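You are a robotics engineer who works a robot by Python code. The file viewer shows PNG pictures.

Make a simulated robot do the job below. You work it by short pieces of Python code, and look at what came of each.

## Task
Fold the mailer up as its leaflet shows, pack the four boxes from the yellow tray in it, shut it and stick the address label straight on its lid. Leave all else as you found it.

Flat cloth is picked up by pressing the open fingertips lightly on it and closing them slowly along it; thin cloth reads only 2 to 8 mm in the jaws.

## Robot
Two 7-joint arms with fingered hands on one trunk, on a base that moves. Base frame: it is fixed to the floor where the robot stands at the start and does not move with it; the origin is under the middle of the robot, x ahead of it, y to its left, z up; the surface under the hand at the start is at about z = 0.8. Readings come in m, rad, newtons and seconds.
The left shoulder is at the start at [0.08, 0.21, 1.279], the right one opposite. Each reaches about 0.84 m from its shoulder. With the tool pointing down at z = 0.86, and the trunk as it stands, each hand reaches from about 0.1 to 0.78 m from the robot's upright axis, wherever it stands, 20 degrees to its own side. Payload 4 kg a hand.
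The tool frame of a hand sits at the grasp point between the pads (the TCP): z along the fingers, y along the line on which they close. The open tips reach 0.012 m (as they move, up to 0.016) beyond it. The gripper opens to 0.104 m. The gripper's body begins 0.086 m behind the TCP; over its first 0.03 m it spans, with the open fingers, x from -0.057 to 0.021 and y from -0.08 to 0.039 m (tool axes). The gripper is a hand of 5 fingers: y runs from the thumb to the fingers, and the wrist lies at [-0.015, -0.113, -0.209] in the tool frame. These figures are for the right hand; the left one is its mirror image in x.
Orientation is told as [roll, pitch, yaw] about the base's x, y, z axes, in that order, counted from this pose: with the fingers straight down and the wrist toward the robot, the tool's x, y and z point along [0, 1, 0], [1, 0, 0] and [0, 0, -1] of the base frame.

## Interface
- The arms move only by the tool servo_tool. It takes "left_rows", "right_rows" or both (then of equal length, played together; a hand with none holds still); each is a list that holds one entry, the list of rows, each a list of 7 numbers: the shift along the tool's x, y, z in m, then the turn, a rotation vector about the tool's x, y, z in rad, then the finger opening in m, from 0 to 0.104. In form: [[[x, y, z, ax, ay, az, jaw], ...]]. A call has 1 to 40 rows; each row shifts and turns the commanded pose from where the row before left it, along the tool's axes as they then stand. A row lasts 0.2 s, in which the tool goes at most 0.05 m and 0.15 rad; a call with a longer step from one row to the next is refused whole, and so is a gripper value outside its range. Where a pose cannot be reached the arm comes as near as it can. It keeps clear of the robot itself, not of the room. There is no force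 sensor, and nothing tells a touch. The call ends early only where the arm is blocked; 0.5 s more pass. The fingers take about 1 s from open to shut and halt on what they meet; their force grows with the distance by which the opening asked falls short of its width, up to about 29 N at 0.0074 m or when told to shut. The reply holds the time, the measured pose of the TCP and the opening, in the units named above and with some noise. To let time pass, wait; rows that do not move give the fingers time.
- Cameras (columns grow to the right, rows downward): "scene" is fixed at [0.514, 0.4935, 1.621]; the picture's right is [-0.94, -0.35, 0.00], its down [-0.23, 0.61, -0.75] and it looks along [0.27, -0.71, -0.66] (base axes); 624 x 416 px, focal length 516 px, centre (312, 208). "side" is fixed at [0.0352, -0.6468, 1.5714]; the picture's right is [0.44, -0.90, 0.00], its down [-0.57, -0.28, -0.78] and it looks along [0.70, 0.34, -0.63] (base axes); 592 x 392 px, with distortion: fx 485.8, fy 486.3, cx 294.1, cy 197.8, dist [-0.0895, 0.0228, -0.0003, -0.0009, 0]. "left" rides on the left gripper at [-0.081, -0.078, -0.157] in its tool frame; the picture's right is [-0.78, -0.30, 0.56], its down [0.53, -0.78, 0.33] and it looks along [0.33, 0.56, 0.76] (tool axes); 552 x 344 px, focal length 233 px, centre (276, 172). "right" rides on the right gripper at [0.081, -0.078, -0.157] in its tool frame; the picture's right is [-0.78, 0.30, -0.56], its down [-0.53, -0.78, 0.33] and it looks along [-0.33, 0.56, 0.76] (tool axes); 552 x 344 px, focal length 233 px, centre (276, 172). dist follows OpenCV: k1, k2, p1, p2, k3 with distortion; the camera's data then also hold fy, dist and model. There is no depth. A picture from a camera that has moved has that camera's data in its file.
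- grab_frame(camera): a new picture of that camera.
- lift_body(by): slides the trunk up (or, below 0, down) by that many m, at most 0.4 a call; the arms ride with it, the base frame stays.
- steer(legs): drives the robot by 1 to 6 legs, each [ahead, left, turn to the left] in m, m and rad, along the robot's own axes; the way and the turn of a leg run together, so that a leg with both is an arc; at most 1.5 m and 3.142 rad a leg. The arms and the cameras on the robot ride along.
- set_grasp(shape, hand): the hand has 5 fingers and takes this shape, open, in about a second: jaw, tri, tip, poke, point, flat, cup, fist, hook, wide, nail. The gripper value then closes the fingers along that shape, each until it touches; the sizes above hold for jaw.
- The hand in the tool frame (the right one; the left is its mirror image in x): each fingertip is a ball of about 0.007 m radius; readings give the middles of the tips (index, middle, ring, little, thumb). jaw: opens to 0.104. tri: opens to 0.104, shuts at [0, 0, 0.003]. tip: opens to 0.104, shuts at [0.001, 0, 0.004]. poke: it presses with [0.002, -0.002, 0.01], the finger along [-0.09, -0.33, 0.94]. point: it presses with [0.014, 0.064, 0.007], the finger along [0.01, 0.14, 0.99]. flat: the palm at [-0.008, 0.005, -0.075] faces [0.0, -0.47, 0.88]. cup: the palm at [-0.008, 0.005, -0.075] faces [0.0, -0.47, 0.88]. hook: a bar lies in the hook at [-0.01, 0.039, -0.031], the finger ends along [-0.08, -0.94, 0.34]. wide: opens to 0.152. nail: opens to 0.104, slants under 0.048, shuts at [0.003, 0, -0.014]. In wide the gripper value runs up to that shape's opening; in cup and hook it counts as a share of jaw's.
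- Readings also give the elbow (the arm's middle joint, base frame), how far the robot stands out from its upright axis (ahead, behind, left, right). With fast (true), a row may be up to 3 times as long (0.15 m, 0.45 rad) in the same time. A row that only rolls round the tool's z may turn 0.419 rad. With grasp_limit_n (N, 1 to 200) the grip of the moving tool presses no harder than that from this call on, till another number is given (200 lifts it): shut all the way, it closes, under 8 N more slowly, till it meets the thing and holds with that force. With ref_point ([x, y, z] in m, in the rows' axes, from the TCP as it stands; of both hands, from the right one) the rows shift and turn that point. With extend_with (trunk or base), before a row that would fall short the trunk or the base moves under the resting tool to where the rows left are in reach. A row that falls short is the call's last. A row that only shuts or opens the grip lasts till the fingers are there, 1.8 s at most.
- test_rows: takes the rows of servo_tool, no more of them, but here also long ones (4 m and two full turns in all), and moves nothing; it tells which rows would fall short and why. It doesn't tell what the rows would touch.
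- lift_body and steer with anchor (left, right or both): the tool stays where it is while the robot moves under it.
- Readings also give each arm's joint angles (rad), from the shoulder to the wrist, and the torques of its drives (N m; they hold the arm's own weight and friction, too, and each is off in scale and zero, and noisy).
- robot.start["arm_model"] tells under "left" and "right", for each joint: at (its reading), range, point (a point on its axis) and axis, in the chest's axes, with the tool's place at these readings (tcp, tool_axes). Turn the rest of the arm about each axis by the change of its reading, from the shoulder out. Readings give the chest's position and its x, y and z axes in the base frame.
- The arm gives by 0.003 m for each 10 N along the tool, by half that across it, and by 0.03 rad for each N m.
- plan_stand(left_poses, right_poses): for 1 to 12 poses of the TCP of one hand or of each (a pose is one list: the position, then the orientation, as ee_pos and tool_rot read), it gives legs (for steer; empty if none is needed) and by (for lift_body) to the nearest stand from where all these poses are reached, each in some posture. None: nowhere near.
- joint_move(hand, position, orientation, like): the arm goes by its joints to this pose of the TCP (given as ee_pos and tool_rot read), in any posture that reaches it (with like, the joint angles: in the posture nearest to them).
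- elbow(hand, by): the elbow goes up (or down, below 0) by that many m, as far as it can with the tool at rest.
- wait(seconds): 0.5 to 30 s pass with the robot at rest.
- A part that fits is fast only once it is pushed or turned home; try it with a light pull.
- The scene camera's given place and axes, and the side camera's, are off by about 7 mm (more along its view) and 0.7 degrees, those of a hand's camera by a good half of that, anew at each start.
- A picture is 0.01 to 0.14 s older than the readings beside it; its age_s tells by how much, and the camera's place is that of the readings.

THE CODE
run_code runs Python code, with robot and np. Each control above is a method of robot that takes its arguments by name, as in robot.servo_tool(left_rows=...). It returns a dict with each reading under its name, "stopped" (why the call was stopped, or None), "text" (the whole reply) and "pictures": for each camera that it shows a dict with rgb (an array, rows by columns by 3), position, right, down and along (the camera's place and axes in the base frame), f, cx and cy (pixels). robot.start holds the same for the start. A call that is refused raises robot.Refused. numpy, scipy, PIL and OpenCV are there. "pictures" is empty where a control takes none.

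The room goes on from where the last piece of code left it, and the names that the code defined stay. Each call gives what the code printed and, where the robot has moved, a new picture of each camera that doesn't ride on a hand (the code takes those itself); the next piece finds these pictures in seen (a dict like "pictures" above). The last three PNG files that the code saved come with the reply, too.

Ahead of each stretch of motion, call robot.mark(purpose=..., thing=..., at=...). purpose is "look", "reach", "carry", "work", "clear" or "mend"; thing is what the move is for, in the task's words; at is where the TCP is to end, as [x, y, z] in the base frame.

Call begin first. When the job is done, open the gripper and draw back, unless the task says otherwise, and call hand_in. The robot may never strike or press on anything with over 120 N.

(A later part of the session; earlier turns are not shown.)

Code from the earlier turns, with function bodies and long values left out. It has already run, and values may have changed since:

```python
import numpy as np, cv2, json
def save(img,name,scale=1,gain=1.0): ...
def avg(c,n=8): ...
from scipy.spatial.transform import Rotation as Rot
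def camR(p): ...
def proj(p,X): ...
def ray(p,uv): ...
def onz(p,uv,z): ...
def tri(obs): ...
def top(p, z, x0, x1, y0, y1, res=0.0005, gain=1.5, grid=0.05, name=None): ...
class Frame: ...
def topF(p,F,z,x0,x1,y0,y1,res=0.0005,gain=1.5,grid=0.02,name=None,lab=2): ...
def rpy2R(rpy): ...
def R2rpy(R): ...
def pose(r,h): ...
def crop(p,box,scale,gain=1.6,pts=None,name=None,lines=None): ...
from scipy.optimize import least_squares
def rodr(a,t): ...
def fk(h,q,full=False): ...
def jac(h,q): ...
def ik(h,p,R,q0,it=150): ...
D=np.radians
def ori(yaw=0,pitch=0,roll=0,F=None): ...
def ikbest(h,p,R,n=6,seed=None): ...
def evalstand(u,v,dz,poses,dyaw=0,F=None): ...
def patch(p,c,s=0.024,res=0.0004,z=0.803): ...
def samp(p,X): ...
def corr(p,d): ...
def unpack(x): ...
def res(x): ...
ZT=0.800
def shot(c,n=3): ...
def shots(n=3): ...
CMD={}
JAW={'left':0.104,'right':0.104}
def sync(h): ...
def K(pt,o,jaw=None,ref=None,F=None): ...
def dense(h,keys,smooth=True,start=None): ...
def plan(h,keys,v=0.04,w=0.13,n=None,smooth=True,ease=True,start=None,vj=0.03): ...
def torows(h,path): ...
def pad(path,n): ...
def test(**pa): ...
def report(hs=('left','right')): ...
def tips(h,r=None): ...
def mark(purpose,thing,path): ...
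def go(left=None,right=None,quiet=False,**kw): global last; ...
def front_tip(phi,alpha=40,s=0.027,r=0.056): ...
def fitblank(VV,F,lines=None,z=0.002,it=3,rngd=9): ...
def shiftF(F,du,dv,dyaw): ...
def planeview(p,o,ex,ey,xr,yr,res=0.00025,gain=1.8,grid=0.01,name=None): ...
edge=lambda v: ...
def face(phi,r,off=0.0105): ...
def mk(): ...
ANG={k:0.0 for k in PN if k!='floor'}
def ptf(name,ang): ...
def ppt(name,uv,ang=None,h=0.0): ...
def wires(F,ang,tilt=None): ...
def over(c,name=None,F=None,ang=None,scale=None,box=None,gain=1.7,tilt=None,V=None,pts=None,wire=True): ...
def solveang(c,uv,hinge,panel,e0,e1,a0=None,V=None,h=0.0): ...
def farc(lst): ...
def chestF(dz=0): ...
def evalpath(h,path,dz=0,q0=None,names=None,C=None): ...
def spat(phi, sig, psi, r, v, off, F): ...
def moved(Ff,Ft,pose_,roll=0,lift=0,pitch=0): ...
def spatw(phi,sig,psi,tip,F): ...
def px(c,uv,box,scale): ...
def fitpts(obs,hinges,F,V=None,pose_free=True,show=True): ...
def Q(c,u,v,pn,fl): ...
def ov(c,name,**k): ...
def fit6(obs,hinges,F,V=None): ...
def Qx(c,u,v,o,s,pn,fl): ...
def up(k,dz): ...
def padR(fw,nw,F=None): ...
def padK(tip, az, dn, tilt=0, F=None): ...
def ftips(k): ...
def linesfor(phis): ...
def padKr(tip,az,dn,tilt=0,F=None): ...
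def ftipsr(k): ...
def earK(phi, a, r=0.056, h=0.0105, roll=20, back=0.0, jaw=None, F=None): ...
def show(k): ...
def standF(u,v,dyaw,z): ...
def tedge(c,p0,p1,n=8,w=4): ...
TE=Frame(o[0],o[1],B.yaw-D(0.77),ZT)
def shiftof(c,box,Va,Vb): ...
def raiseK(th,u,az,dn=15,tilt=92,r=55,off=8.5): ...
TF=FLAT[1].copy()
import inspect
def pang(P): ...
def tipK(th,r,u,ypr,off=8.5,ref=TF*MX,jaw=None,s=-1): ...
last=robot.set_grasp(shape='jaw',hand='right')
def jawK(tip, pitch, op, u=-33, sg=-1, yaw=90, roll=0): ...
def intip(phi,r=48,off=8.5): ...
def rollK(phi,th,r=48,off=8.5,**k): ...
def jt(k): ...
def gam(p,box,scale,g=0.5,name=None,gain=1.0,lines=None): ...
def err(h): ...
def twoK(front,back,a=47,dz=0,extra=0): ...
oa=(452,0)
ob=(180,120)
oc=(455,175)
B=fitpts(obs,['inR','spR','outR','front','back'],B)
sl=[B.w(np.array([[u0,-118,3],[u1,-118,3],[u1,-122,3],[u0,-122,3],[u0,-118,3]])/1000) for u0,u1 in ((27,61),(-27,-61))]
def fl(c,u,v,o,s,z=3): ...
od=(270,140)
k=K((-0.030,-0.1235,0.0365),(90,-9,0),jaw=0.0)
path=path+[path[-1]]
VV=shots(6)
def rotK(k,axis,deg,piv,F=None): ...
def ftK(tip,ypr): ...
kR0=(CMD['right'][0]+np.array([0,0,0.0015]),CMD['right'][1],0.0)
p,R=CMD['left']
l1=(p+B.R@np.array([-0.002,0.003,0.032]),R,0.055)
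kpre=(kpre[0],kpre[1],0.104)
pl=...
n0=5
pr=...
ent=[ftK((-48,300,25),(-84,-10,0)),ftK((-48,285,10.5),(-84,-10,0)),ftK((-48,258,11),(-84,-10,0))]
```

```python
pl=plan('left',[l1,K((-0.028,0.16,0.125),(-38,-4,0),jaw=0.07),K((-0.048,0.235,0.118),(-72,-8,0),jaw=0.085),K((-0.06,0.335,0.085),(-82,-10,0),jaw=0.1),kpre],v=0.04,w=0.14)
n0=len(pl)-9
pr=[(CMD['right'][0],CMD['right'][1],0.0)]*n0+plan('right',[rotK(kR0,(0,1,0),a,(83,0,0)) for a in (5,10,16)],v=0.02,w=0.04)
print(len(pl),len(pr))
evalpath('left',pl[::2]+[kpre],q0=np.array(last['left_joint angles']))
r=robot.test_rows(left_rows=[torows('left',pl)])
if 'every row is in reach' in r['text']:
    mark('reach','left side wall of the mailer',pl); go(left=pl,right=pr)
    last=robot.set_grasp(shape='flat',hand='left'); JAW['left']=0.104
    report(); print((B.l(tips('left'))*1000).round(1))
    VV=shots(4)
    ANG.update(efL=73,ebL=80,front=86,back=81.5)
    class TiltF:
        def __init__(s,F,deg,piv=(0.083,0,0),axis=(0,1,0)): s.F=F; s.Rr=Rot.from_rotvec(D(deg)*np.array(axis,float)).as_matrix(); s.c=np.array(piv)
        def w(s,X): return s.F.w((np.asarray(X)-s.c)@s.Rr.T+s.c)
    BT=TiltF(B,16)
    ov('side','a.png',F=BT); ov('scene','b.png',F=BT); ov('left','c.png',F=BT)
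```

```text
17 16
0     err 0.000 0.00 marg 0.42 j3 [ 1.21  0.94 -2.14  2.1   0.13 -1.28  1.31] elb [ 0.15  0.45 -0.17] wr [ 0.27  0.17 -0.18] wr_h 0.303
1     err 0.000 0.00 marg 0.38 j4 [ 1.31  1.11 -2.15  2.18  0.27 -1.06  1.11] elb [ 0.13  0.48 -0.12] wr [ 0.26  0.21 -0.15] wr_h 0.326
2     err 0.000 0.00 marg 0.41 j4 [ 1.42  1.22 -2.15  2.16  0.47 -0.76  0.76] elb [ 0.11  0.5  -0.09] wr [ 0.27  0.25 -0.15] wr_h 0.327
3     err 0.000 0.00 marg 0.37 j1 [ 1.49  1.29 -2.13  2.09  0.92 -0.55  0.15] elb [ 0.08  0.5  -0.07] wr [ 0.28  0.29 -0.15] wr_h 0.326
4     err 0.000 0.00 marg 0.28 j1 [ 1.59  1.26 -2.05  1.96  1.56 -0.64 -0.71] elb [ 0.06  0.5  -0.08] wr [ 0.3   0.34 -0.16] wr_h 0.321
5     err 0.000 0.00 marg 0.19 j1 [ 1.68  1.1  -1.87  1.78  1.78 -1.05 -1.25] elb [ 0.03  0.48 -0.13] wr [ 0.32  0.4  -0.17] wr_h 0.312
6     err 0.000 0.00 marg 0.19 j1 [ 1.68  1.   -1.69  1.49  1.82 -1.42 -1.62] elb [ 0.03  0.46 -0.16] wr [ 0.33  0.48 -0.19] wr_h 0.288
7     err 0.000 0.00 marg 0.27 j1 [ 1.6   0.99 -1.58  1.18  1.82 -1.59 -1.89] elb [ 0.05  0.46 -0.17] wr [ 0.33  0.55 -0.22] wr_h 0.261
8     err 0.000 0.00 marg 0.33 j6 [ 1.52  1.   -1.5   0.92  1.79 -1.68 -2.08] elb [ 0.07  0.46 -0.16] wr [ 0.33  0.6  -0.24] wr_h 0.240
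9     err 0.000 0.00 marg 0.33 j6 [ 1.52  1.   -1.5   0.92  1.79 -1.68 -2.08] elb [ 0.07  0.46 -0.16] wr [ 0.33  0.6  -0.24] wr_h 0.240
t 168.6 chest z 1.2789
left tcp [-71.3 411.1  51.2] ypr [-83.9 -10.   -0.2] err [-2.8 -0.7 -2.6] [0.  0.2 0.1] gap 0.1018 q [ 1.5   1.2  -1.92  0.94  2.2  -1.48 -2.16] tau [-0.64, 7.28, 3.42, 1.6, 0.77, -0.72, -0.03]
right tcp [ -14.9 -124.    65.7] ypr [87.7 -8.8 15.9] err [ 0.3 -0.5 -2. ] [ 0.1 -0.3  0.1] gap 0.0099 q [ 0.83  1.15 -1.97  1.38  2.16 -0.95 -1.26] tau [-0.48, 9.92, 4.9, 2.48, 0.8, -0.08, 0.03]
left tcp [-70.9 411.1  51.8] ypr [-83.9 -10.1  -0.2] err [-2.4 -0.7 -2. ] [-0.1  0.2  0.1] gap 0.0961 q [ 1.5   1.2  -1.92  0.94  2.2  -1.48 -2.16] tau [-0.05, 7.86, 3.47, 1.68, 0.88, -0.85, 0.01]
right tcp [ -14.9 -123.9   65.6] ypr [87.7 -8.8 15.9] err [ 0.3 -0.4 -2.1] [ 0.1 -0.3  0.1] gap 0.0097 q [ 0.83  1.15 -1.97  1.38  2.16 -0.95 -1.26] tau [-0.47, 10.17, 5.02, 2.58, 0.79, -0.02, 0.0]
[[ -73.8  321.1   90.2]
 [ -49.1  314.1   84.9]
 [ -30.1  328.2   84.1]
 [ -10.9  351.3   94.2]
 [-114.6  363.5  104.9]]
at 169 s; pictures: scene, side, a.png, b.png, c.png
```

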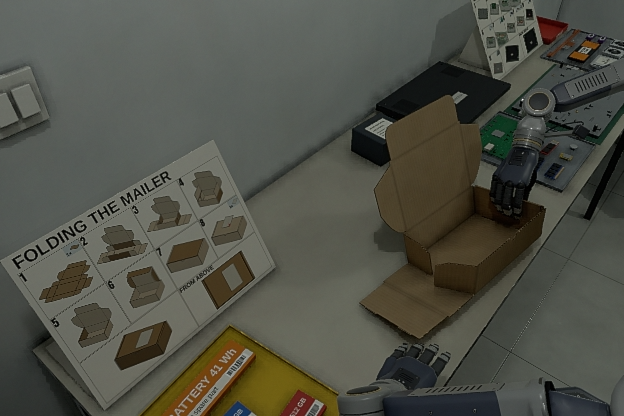

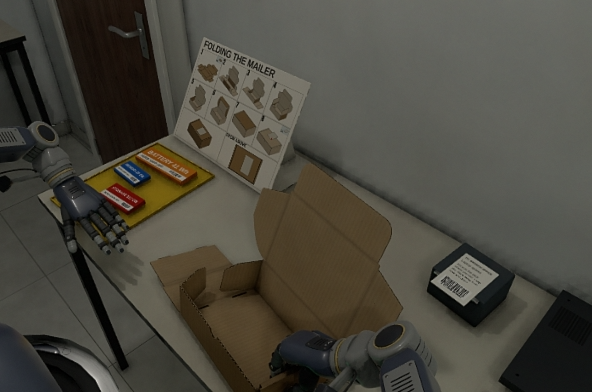

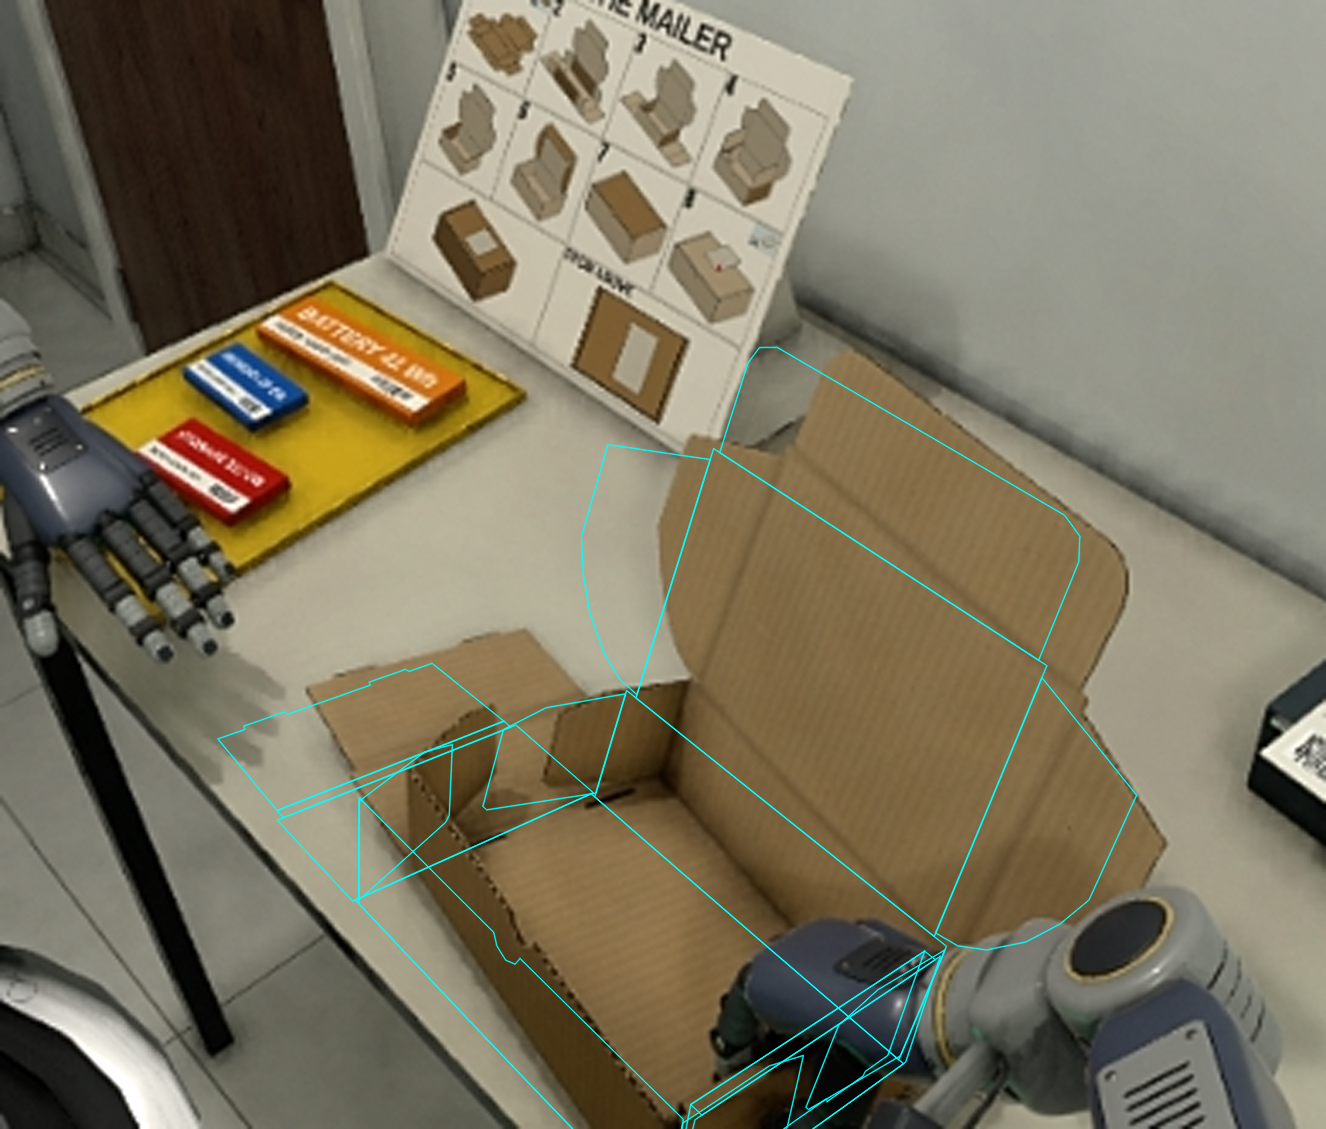

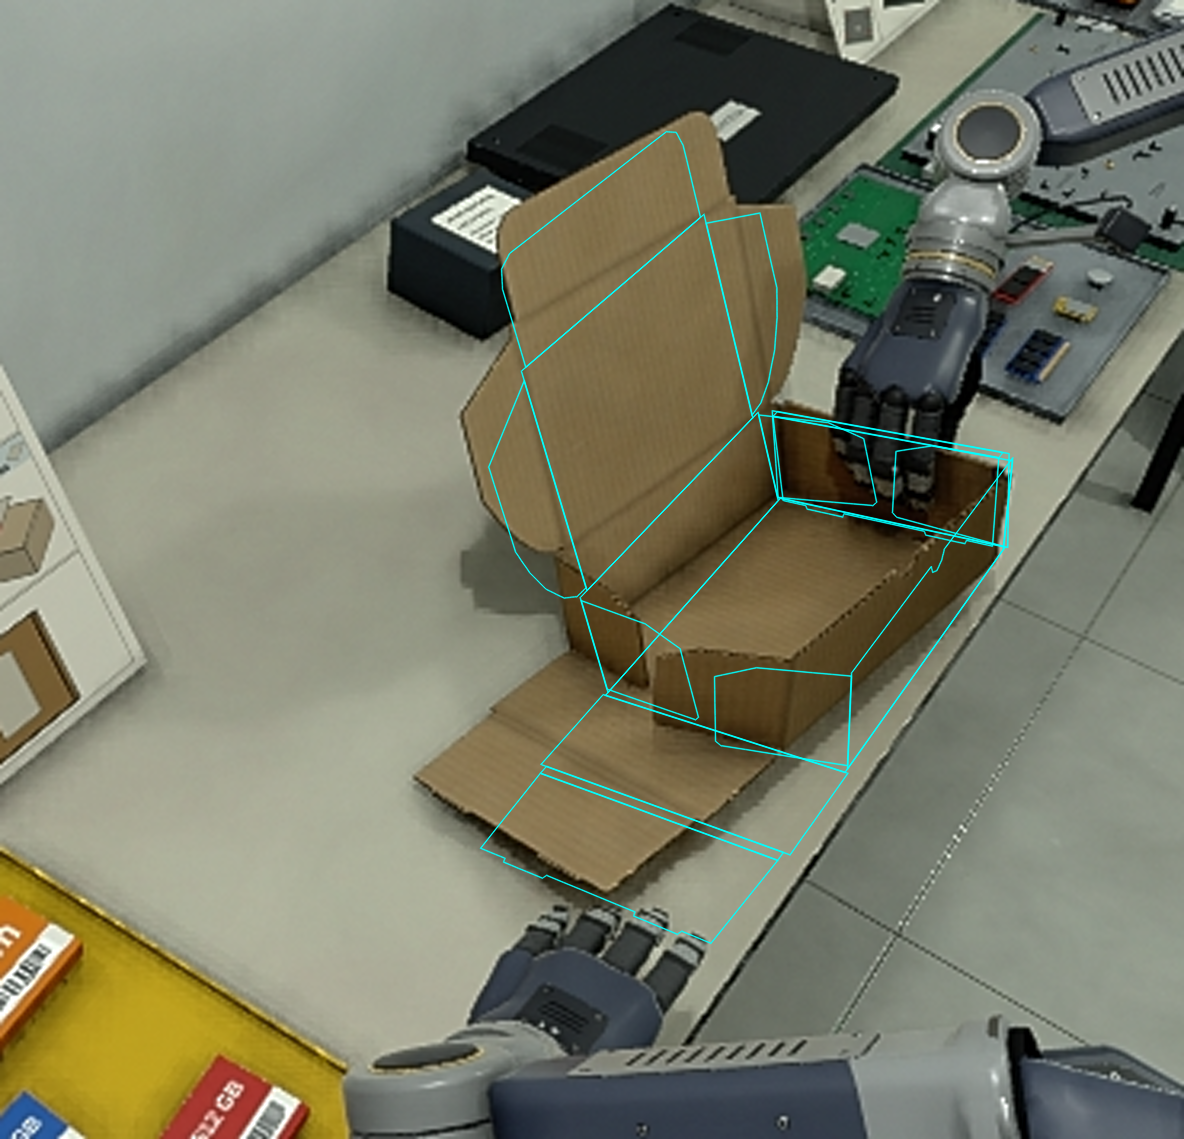

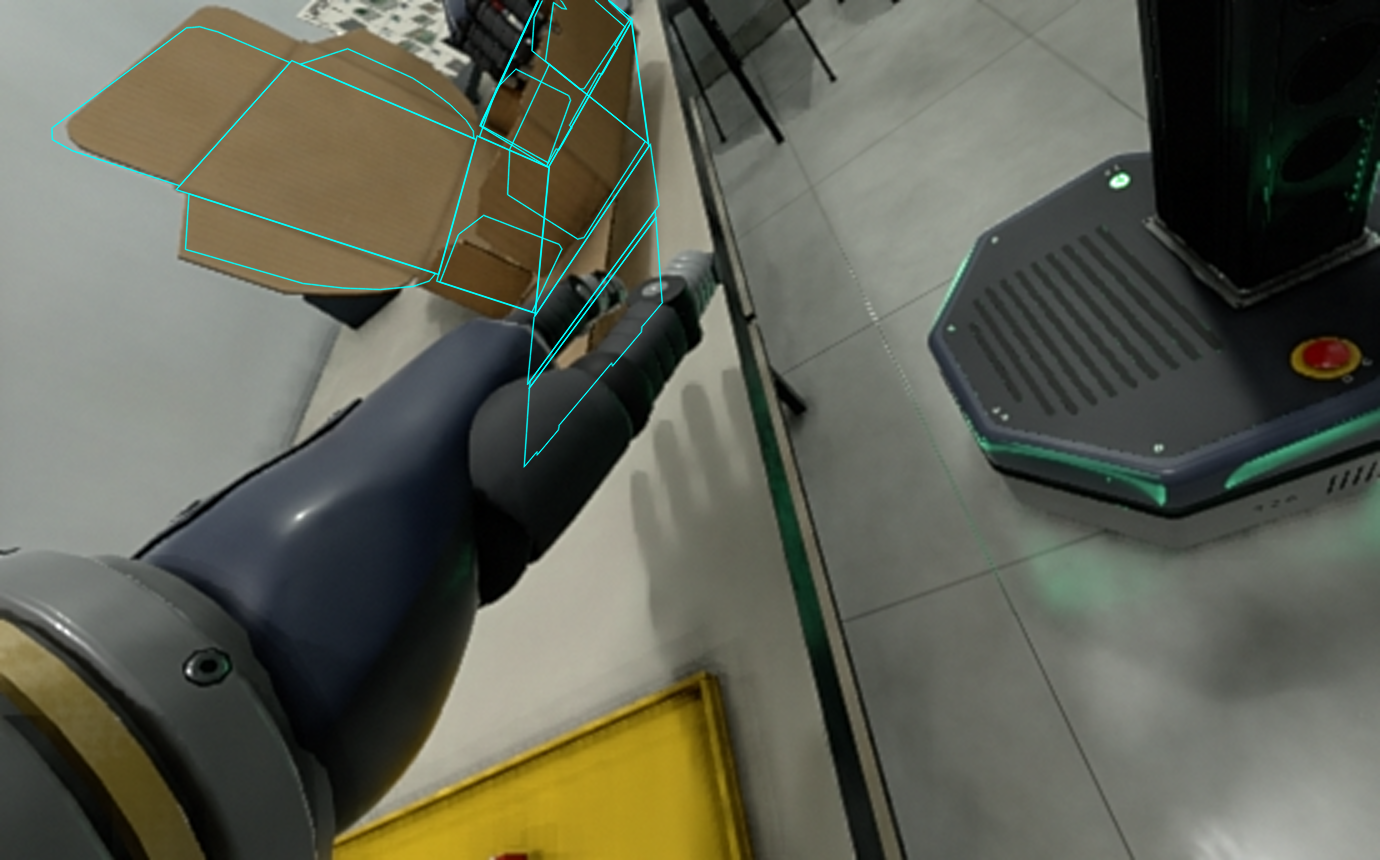

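```python
class F6:
    def __init__(s,o,R): s.o=np.array(o,float); s.R=np.array(R,float); s.yaw=np.arctan2(s.R[1,0],s.R[0,0])
    def w(s,X): return np.asarray(X)@s.R.T+s.o
    def l(s,X): return (np.asarray(X)-s.o)@s.R
def fitfull(obs,hinges,F,V=None,prior=0.005):
    V=V or VV
    def mk(x): return F6(F.o+x[:3]/1000,F.R@Rot.from_rotvec(np.radians(x[3:6])).as_matrix())
    def f(x):
        Fx=mk(x); an=dict(ANG); an.update(zip(hinges,x[6:])); r=[]
        for c,uv,pn,fl_ in obs: r+=list(proj(V[c],Fx.w(ppt(pn,fl_,an)))-uv)
        return np.r_[r,x[:6]*0.002,prior*(x[6:]-a0)]
    a0=np.array([ANG[h] for h in hinges],float)
    s=least_squares(f,np.r_[np.zeros(6),a0],loss='soft_l1'); x=s.x; Fx=mk(x)
    ANG.update({h:round(float(a),1) for h,a in zip(hinges,x[6:])})
    print('origin in TE',(TE.l(Fx.o)*1000).round(1),'ypr',np.degrees(R2rpy(TE.R.T@Fx.R))[::-1].round(1),{h:ANG[h] for h in hinges},'res',np.abs(s.fun[:2*len(obs)]).reshape(-1,2).max(1).round(1))
    return Fx
obs=[Q('scene',415,776,'inL',(75.5,280)),Q('scene',609,890,'inL',(-75.5,280)),Q('scene',490,710,'outL',(83,201.2)),Q('scene',461,412,'dL',(287,180)),Q('scene',794,207,'dR',(287,-180)),Q('scene',793,657,'front',(-156.5,122.4)),Q('scene',1010,462,'front',(-156.5,-122.4)),Q('scene',787,747,'floor',(-82,124)),Q('scene',775,404,'outR',(83,-201.2)),
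Q('side',306,690,'inL',(-75.5,280)),Q('side',527,630,'inL',(75.5,280)),Q('side',690,437,'dL',(287,180)),Q('side',1166,843,'dR',(287,-180)),Q('side',408,763,'front',(-156.5,122.4)),Q('side',690,680,'back',(156.3,122.4)),Q('side',665,775,'floor',(80,121)),
Q('left',179,258,'dL',(287,180)),Q('left',357,30,'dR',(287,-180))]
B6=fitfull(obs,['front','back','lid','outL'],B)
print('corners in B',(B.l(B6.w(np.vstack([ppt('inL',[(-75.5,280),(75.5,280)]),ppt('floor',[(81,125),(81,-125),(-81,-125),(-81,125)])])))*1000).round())
print('right tips in box',(B6.l(tips('right'))*1000).round(1), last['right_fingertips'])
ov('side','a.png',F=B6); ov('scene','b.png',F=B6); gam(VV['scene'],(460,175,560,245),12,0.7,'c.png',2.8,lines=wires(B6,ANG))
```

```text
origin in TE [106.5  18.6  18.7] ypr [ 8.22e+01 -1.00e-01 -1.65e+02] {'front': 81.6, 'back': 87.0, 'lid': -6.8, 'outL': 0.4} res [0.9 0.6 0.1 1.4 1.1 1.  1.9 2.3 1.4 0.7 0.6 0.4 0.3 0.5 0.2 2.  0.9 1.4]
corners in B [[  -7.  282.   41.]
 [ 137.  262.    2.]
 [ 121.  108.   -1.]
 [  86. -140.   -1.]
 [ -69. -118.   41.]
 [ -34.  129.   41.]]
right tips in box [[ -39.6 -112.9   38.3]
 [ -25.1 -112.2   39.8]
 [  -8.2 -111.9   40.8]
 [   6.6 -108.7   52.9]
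 [ -34.2 -130.6   37.3]] [[0.0035, 0.0105, 0.0025], [-0.0109, 0.0094, 0.0006], [-0.0277, 0.0075, -0.0009], [-0.0426, 0.0102, -0.013], [0.0006, -0.0078, 0.0012]]
at 169 s; pictures: a.png, b.png, c.png
```

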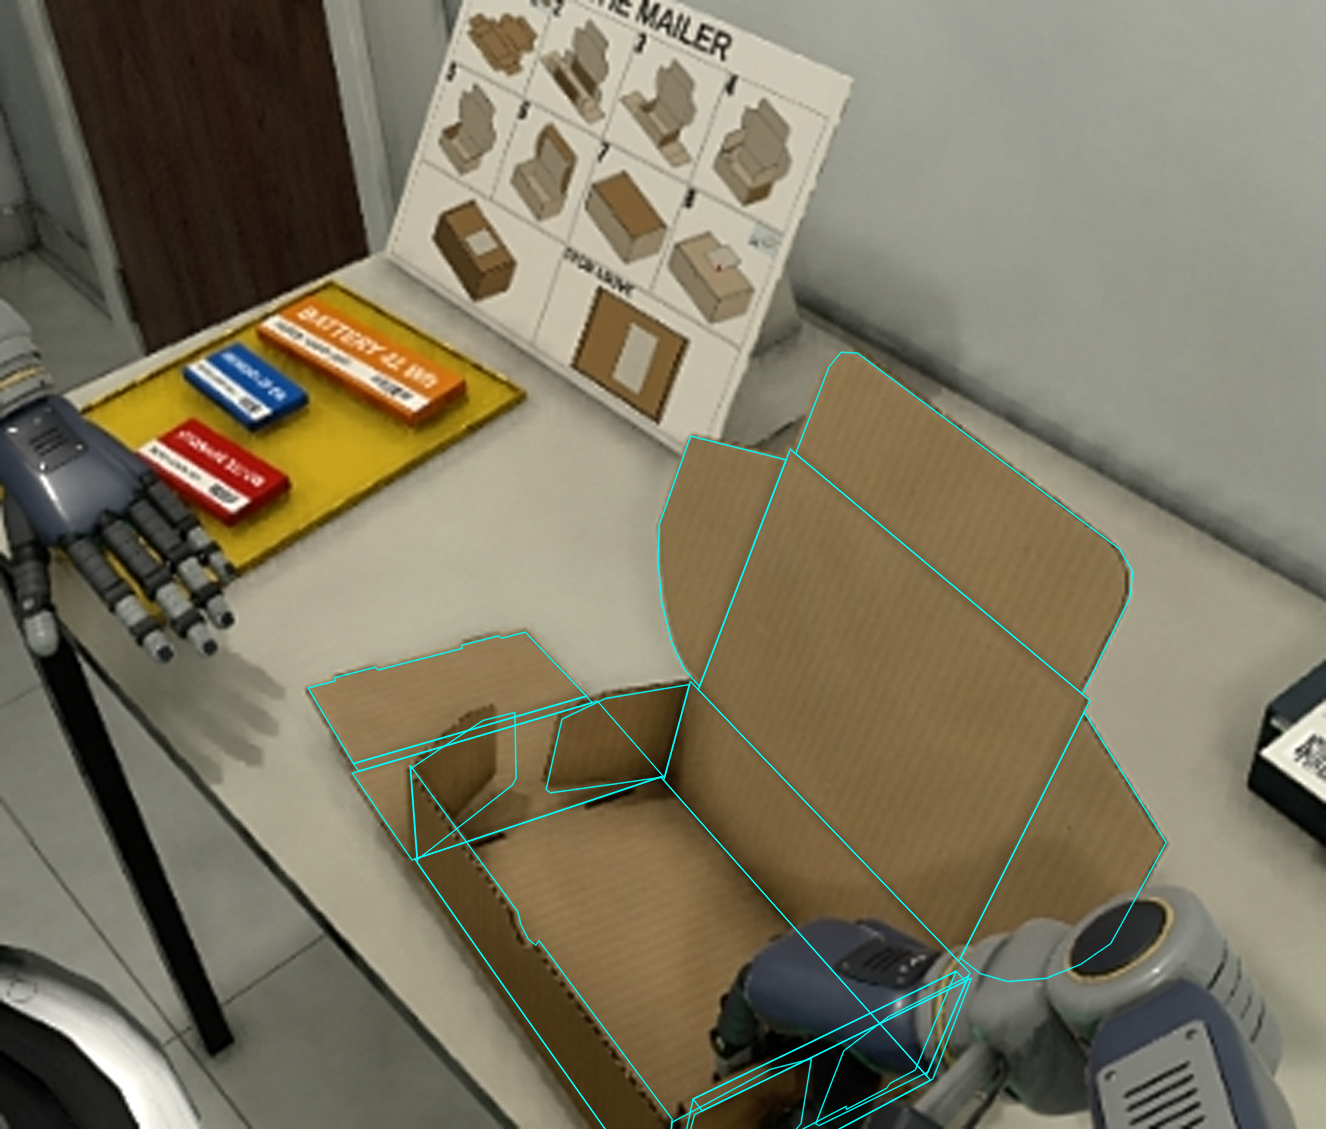

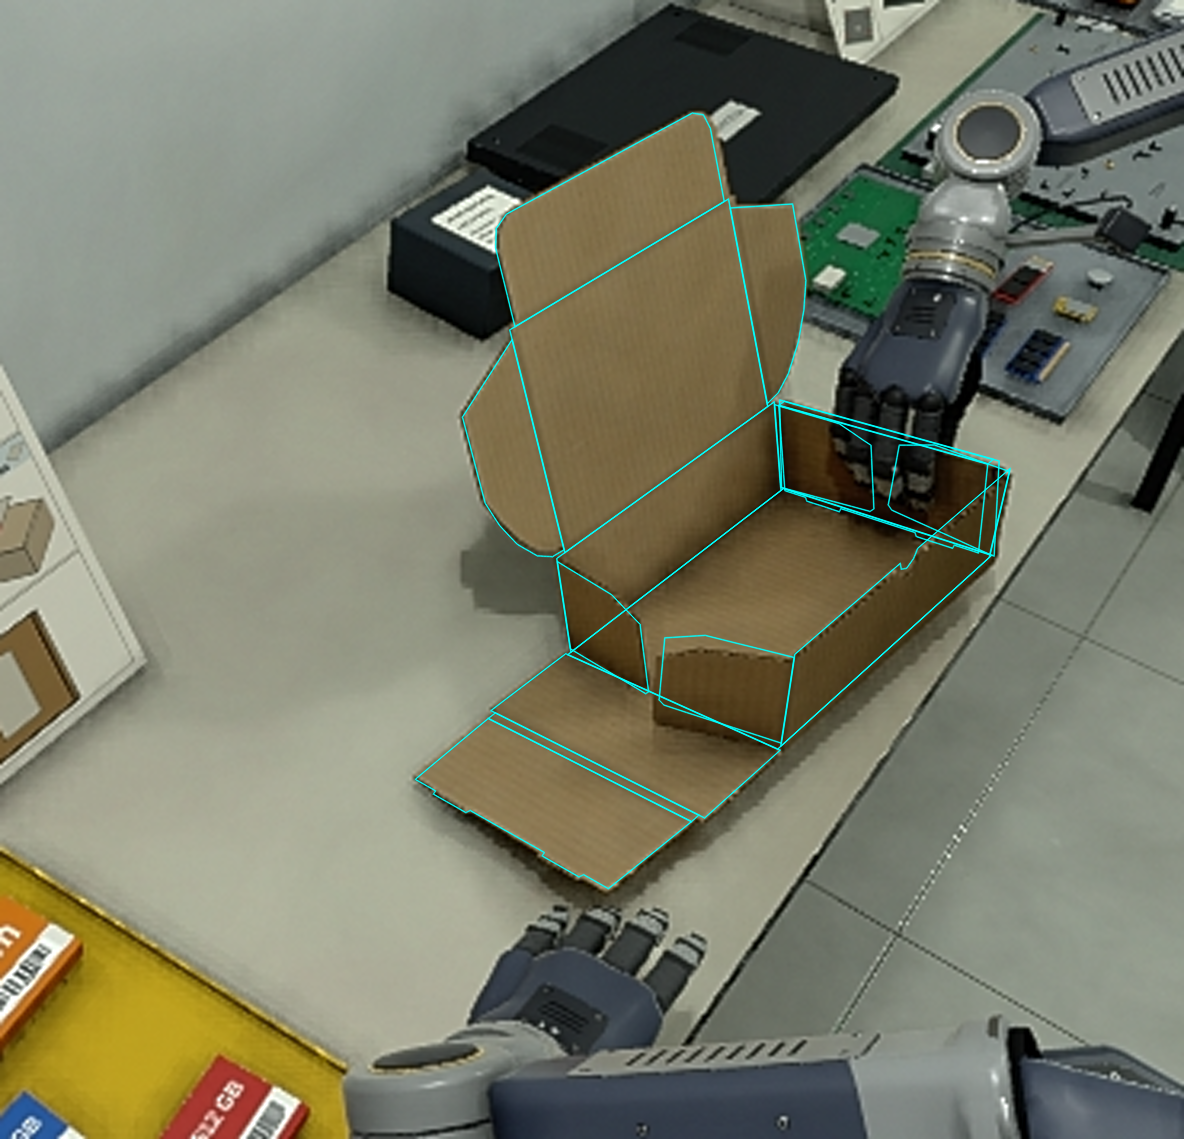

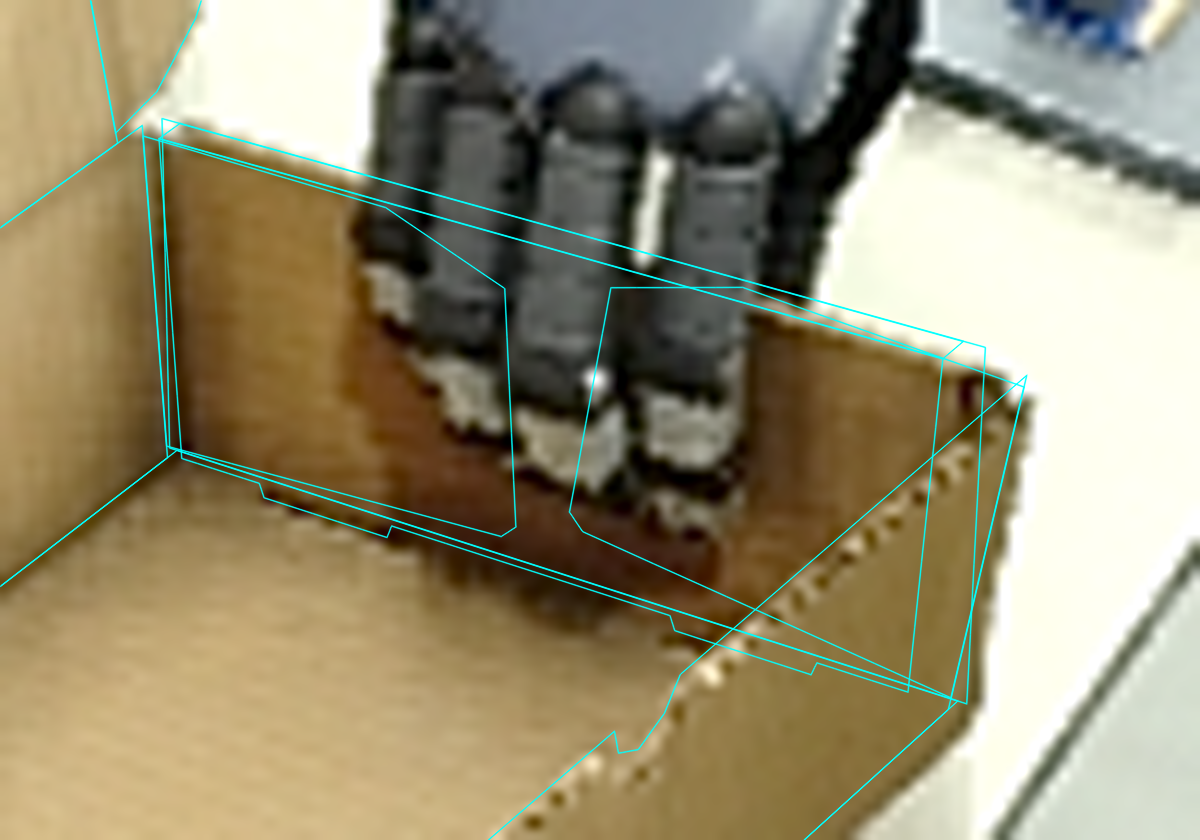

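```python
obs2=obs+[Q('side',495,706,'efL',(-139,199.2)),Q('side',496,783,'efL',(-85,198)),Q('scene',656,657,'efL',(-139,199.2)),Q('scene',654,722,'efL',(-85,198)),Q('side',557,714,'ebL',(139,199.2)),Q('side',543,783,'ebL',(85,198)),Q('scene',647,686,'ebL',(85,198))]
B6=fitfull(obs2,['front','back','lid','outL','efL','ebL'],B)
for n,pts in (('ebL',[(154,122.4),(150.5,175),(139,199.2),(85,198)]),('efL',[(-154,122.4),(-150.5,175),(-139,199.2),(-85,198)])): print(n,(ppt(n,pts)*1000).round(1).tolist(),(B.l(B6.w(ppt(n,pts)))*1000).round().tolist())
crop(VV['side'],(140,230,280,340),9,2.0,lines=wires(B6,ANG),name='a.png')
crop(VV['scene'],(390,210,520,320),9,2.4,lines=wires(B6,ANG),name='b.png')
```

```text
origin in TE [104.9  18.9  18.6] ypr [  82.     0.  -165.7] {'front': 84.0, 'back': 85.0, 'lid': -5.4, 'outL': 0.8, 'efL': 62.9, 'ebL': 78.3} res [0.5 0.2 0.5 1.3 1.2 0.6 2.3 1.8 2.3 0.6 0.9 0.5 0.4 0.9 0.2 2.2 1.  1.3
 0.3 1.9 0.5 0.6 1.2 1.1 2.1]
ebL [[87.6, 122.4, 73.9], [36.0, 133.1, 74.9], [11.4, 138.0, 65.5], [7.9, 137.7, 11.6]] [[143.0, 102.0, 68.0], [96.0, 119.0, 82.0], [70.0, 128.0, 79.0], [54.0, 130.0, 28.0]]
efL [[-88.9, 122.4, 73.8], [-42.0, 146.4, 75.2], [-19.3, 157.4, 66.0], [-14.8, 156.8, 12.2]] [[-26.0, 126.0, 112.0], [23.0, 143.0, 102.0], [44.0, 151.0, 87.0], [35.0, 152.0, 34.0]]
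at 169 s; pictures: a.png, b.png
```

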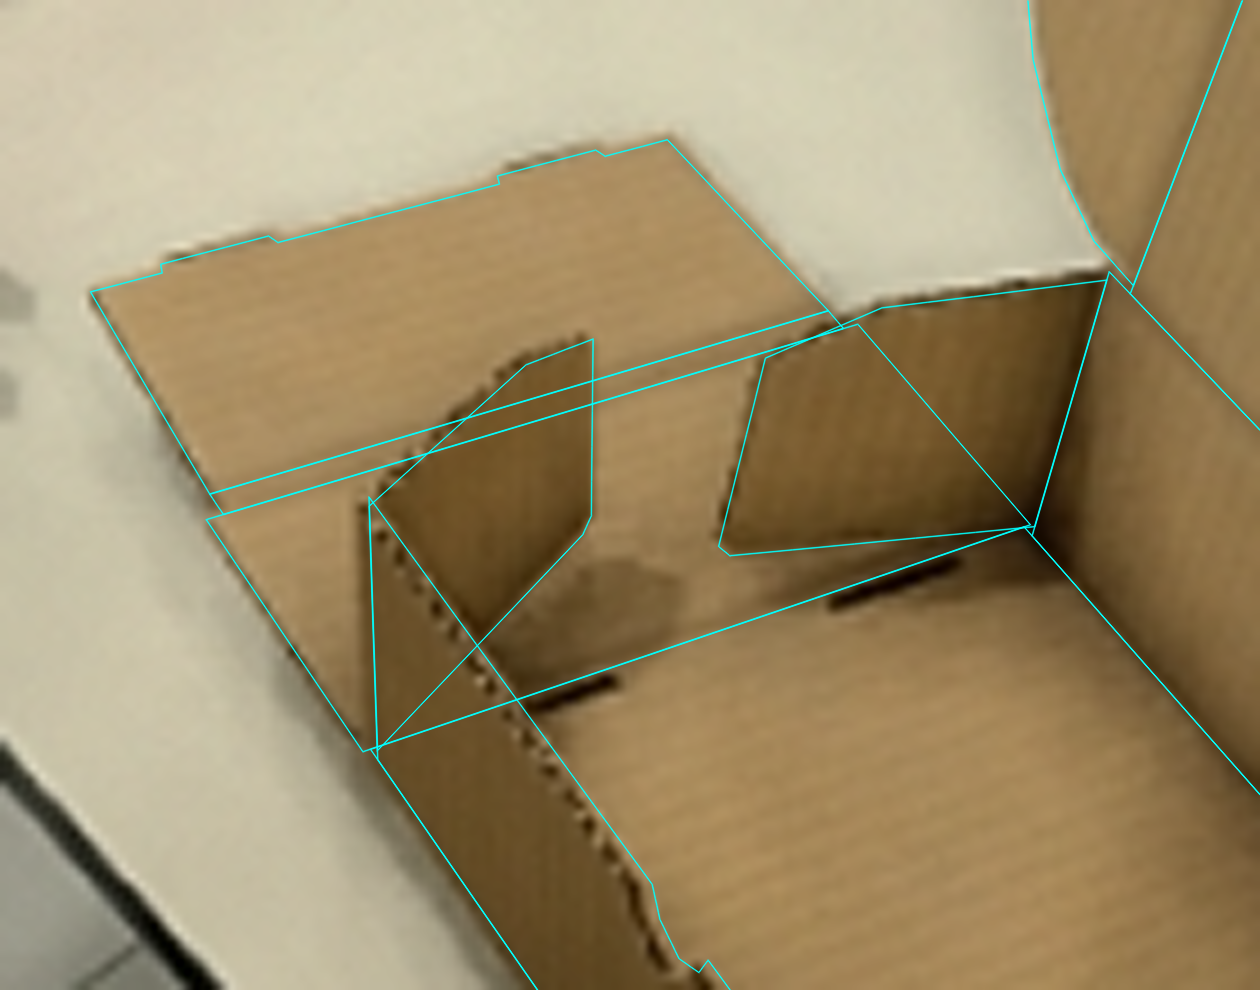

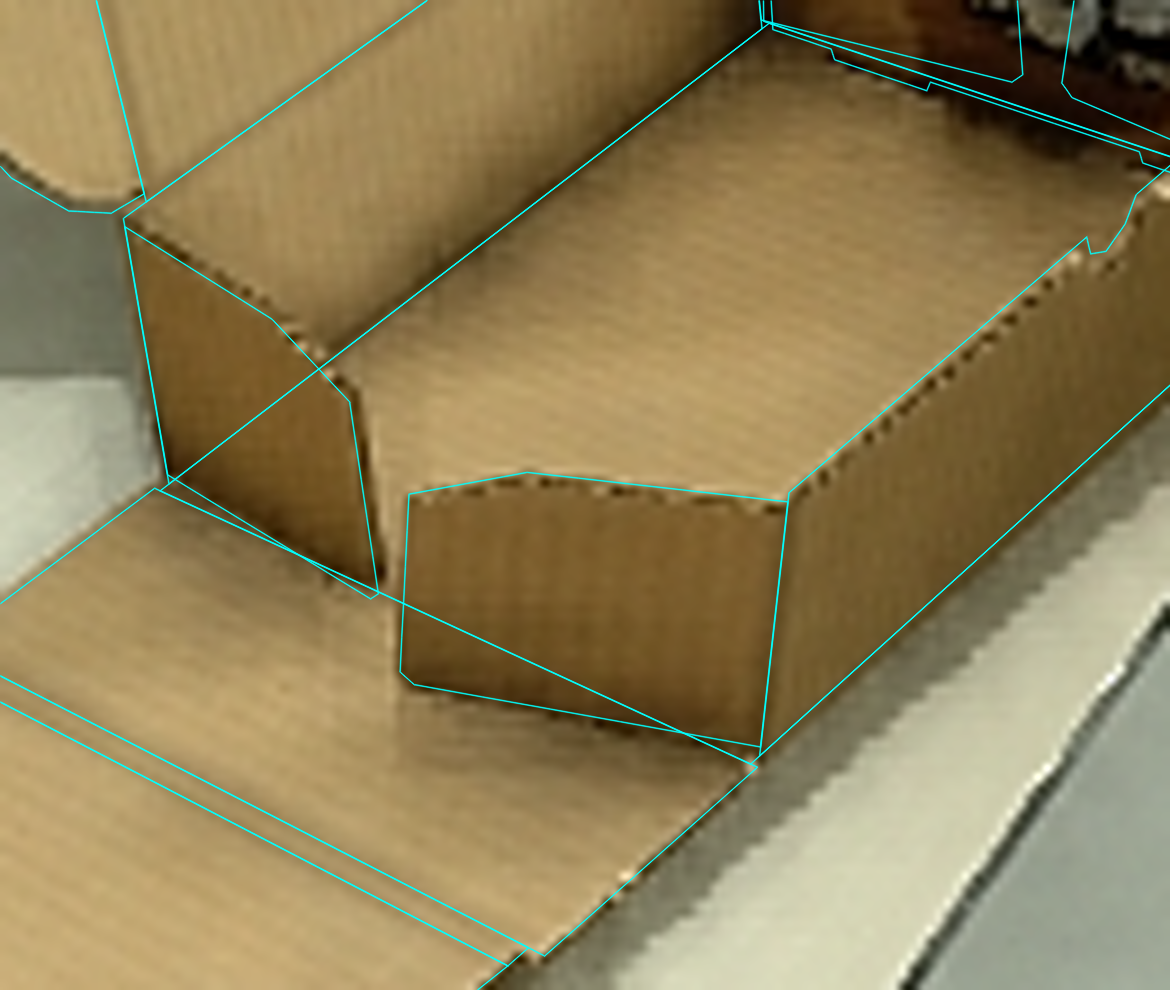

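```python
def flatten(F):
    c=F.w([0.083,0,0]); d=F.R[:,1]; yaw=np.arctan2(d[1],d[0])-np.pi/2
    return Frame(c[0]-0.083*np.cos(yaw),c[1]-0.083*np.sin(yaw),yaw,ZT)
B0=B; B=flatten(B6); print(TE.l(B.o)*1000,np.degrees(B.yaw-TE.yaw))
def b6(p): return B.l(B6.w(np.array(p)/1000))*1000
o=(-80,-10,0)
pa=plan('left',[ftK(b6((-42,200,60)),o),ftK(b6((-35,160,57)),o),ftK(b6((-34,116,56)),o)],v=0.036,w=0.1)
pb=plan('left',[ftK(b6((-36,180,58)),o),ftK((-36,268,74),o),ftK((-44,306,48),o),ftK((-47,302,19),o),ftK((-48,284,12),o),ftK((-48,260,12.5),o)],v=0.03,w=0.1,start=pa[-1])
pl=pa+pb
for k in pl: print(ftips(k)[[0,1,2,4]].tolist())
evalpath('left',[pl[0],pa[-1],pl[-4],pl[-1]],q0=np.array(last['left_joint angles'])); test(left=pl)
```

```text
[102.32461199  19.2529242    0.        ] -7.966585815398631
[[-121.0, 300.0, 95.0], [-98.0, 294.0, 92.0], [-78.0, 308.0, 94.0], [-159.0, 335.0, 110.0]]
[[-97.0, 281.0, 94.0], [-73.0, 274.0, 91.0], [-53.0, 287.0, 94.0], [-133.0, 316.0, 109.0]]
[[-76.0, 257.0, 93.0], [-53.0, 250.0, 90.0], [-32.0, 263.0, 93.0], [-112.0, 293.0, 108.0]]
[[-59.0, 230.0, 92.0], [-36.0, 223.0, 89.0], [-15.0, 235.0, 91.0], [-94.0, 267.0, 106.0]]
[[-44.0, 202.0, 89.0], [-21.0, 194.0, 86.0], [-0.0, 206.0, 89.0], [-79.0, 238.0, 104.0]]
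[[-41.0, 169.0, 86.0], [-17.0, 162.0, 83.0], [3.0, 174.0, 85.0], [-76.0, 206.0, 100.0]]
[[-39.0, 137.0, 84.0], [-16.0, 129.0, 81.0], [5.0, 141.0, 84.0], [-75.0, 174.0, 99.0]]
[[-40.0, 124.0, 84.0], [-16.0, 116.0, 81.0], [4.0, 128.0, 84.0], [-75.0, 160.0, 99.0]]
[[-39.0, 140.0, 86.0], [-16.0, 133.0, 82.0], [5.0, 145.0, 85.0], [-74.0, 177.0, 100.0]]
[[-39.0, 168.0, 87.0], [-16.0, 160.0, 83.0], [4.0, 173.0, 86.0], [-75.0, 205.0, 101.0]]
[[-42.0, 196.0, 87.0], [-19.0, 188.0, 84.0], [2.0, 200.0, 86.0], [-78.0, 232.0, 101.0]]
[[-47.0, 223.0, 85.0], [-24.0, 215.0, 82.0], [-3.0, 227.0, 85.0], [-83.0, 259.0, 100.0]]
[[-53.0, 250.0, 82.0], [-30.0, 242.0, 79.0], [-9.0, 254.0, 81.0], [-89.0, 286.0, 97.0]]
[[-59.0, 276.0, 77.0], [-36.0, 268.0, 74.0], [-15.0, 281.0, 76.0], [-95.0, 313.0, 92.0]]
[[-65.0, 301.0, 66.0], [-41.0, 293.0, 63.0], [-21.0, 306.0, 66.0], [-100.0, 338.0, 81.0]]
[[-67.0, 313.0, 44.0], [-44.0, 306.0, 41.0], [-24.0, 318.0, 44.0], [-103.0, 350.0, 59.0]]
[[-71.0, 306.0, 19.0], [-48.0, 298.0, 16.0], [-27.0, 311.0, 18.0], [-106.0, 343.0, 34.0]]
[[-71.0, 279.0, 15.0], [-48.0, 271.0, 12.0], [-27.0, 283.0, 15.0], [-107.0, 316.0, 30.0]]
[[-71.0, 268.0, 16.0], [-48.0, 260.0, 12.0], [-27.0, 272.0, 15.0], [-107.0, 304.0, 30.0]]
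0     err 0.000 0.00 marg 0.35 j6 [ 1.48  0.99 -1.49  0.94  1.78 -1.66 -2.05] elb [ 0.08  0.46 -0.17] wr [ 0.34  0.58 -0.24] wr_h 0.240
1     err 0.000 0.00 marg 0.57 j6 [ 1.29  0.76 -1.48  1.27  1.6  -1.43 -1.65] elb [ 0.12  0.42 -0.22] wr [ 0.41  0.4  -0.25] wr_h 0.229
2     err 0.000 0.00 marg 0.32 j6 [ 1.04  0.97 -1.15  0.36  1.6  -1.69 -2.31] elb [ 0.19  0.43 -0.18] wr [ 0.41  0.59 -0.29] wr_h 0.189
3     err 0.000 0.00 marg 0.41 j6 [ 1.13  0.85 -1.23  0.57  1.59 -1.6  -2.22] elb [ 0.16  0.42 -0.2 ] wr [ 0.4   0.54 -0.32] wr_h 0.161
left 19 every row is in reach
at 169 s; pictures: scene, side
```

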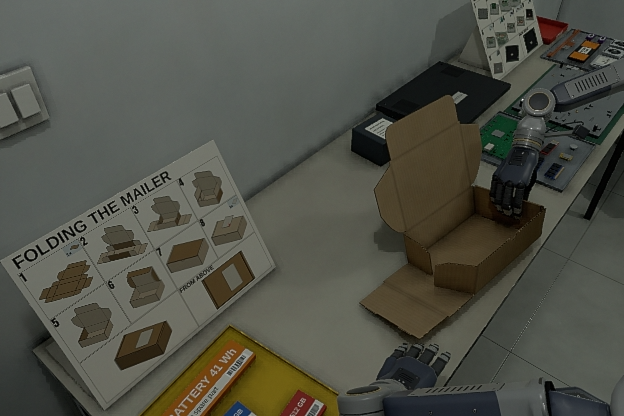

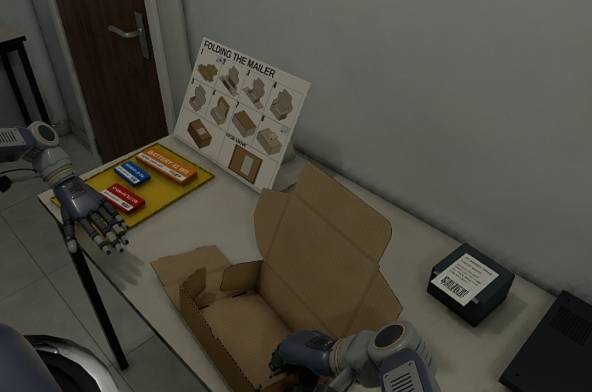

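```python
pb=plan('left',[ftK(b6((-36,180,58)),o),ftK((-36,268,74),o),ftK((-44,306,48),o),ftK((-47,303,19),o),ftK((-48,284,13),o),ftK((-48,260,13),o)],v=0.024,w=0.1,start=pa[-1])
mark('mend','front-left ear of the mailer',pa); go(left=pa,quiet=True); Va=shots(1)
mark('reach','left side wall of the mailer',pb); go(left=pb)
print((B.l(tips('left'))*1000).round(1))
VV=shots(4); ANG.update(efL=73)
crop(Va['side'],(60,200,280,340),6,2.0,name='a.png')
crop(VV['side'],(60,200,280,340),6,2.0,lines=wires(B6,ANG),name='b.png')
crop(VV['scene'],(330,200,530,380),6,2.4,lines=wires(B6,ANG),name='c.png')
```

```text
t 174.8 chest z 1.2794
left tcp [-75.9 357.3 -27.5] ypr [-79.9  -9.8  -0.1] err [-0.5 -0.8 -2.3] [0.2 0.1 0.1] gap 0.0961 q [ 1.14  1.03 -1.87  0.58  2.23 -1.42 -2.28] tau [0.32, 7.64, 2.21, 2.31, 0.69, -0.85, 0.05]
right tcp [ -19.  -122.7   66.5] ypr [95.5 -8.5 16. ] err [ 0.1  0.1 -1.2] [-0.1 -0.2 -0.2] gap 0.0094 q [ 0.83  1.16 -1.97  1.39  2.16 -0.94 -1.25] tau [-0.41, 10.64, 5.0, 2.47, 0.74, 0.14, 0.01]
[[ -71.8  265.9   13.6]
 [ -46.7  259.8    8.9]
 [ -27.4  272.    13. ]
 [  -9.3  298.    22.2]
 [-106.6  303.2   28.8]]
at 175 s; pictures: scene, side, a.png, b.png, c.png
```

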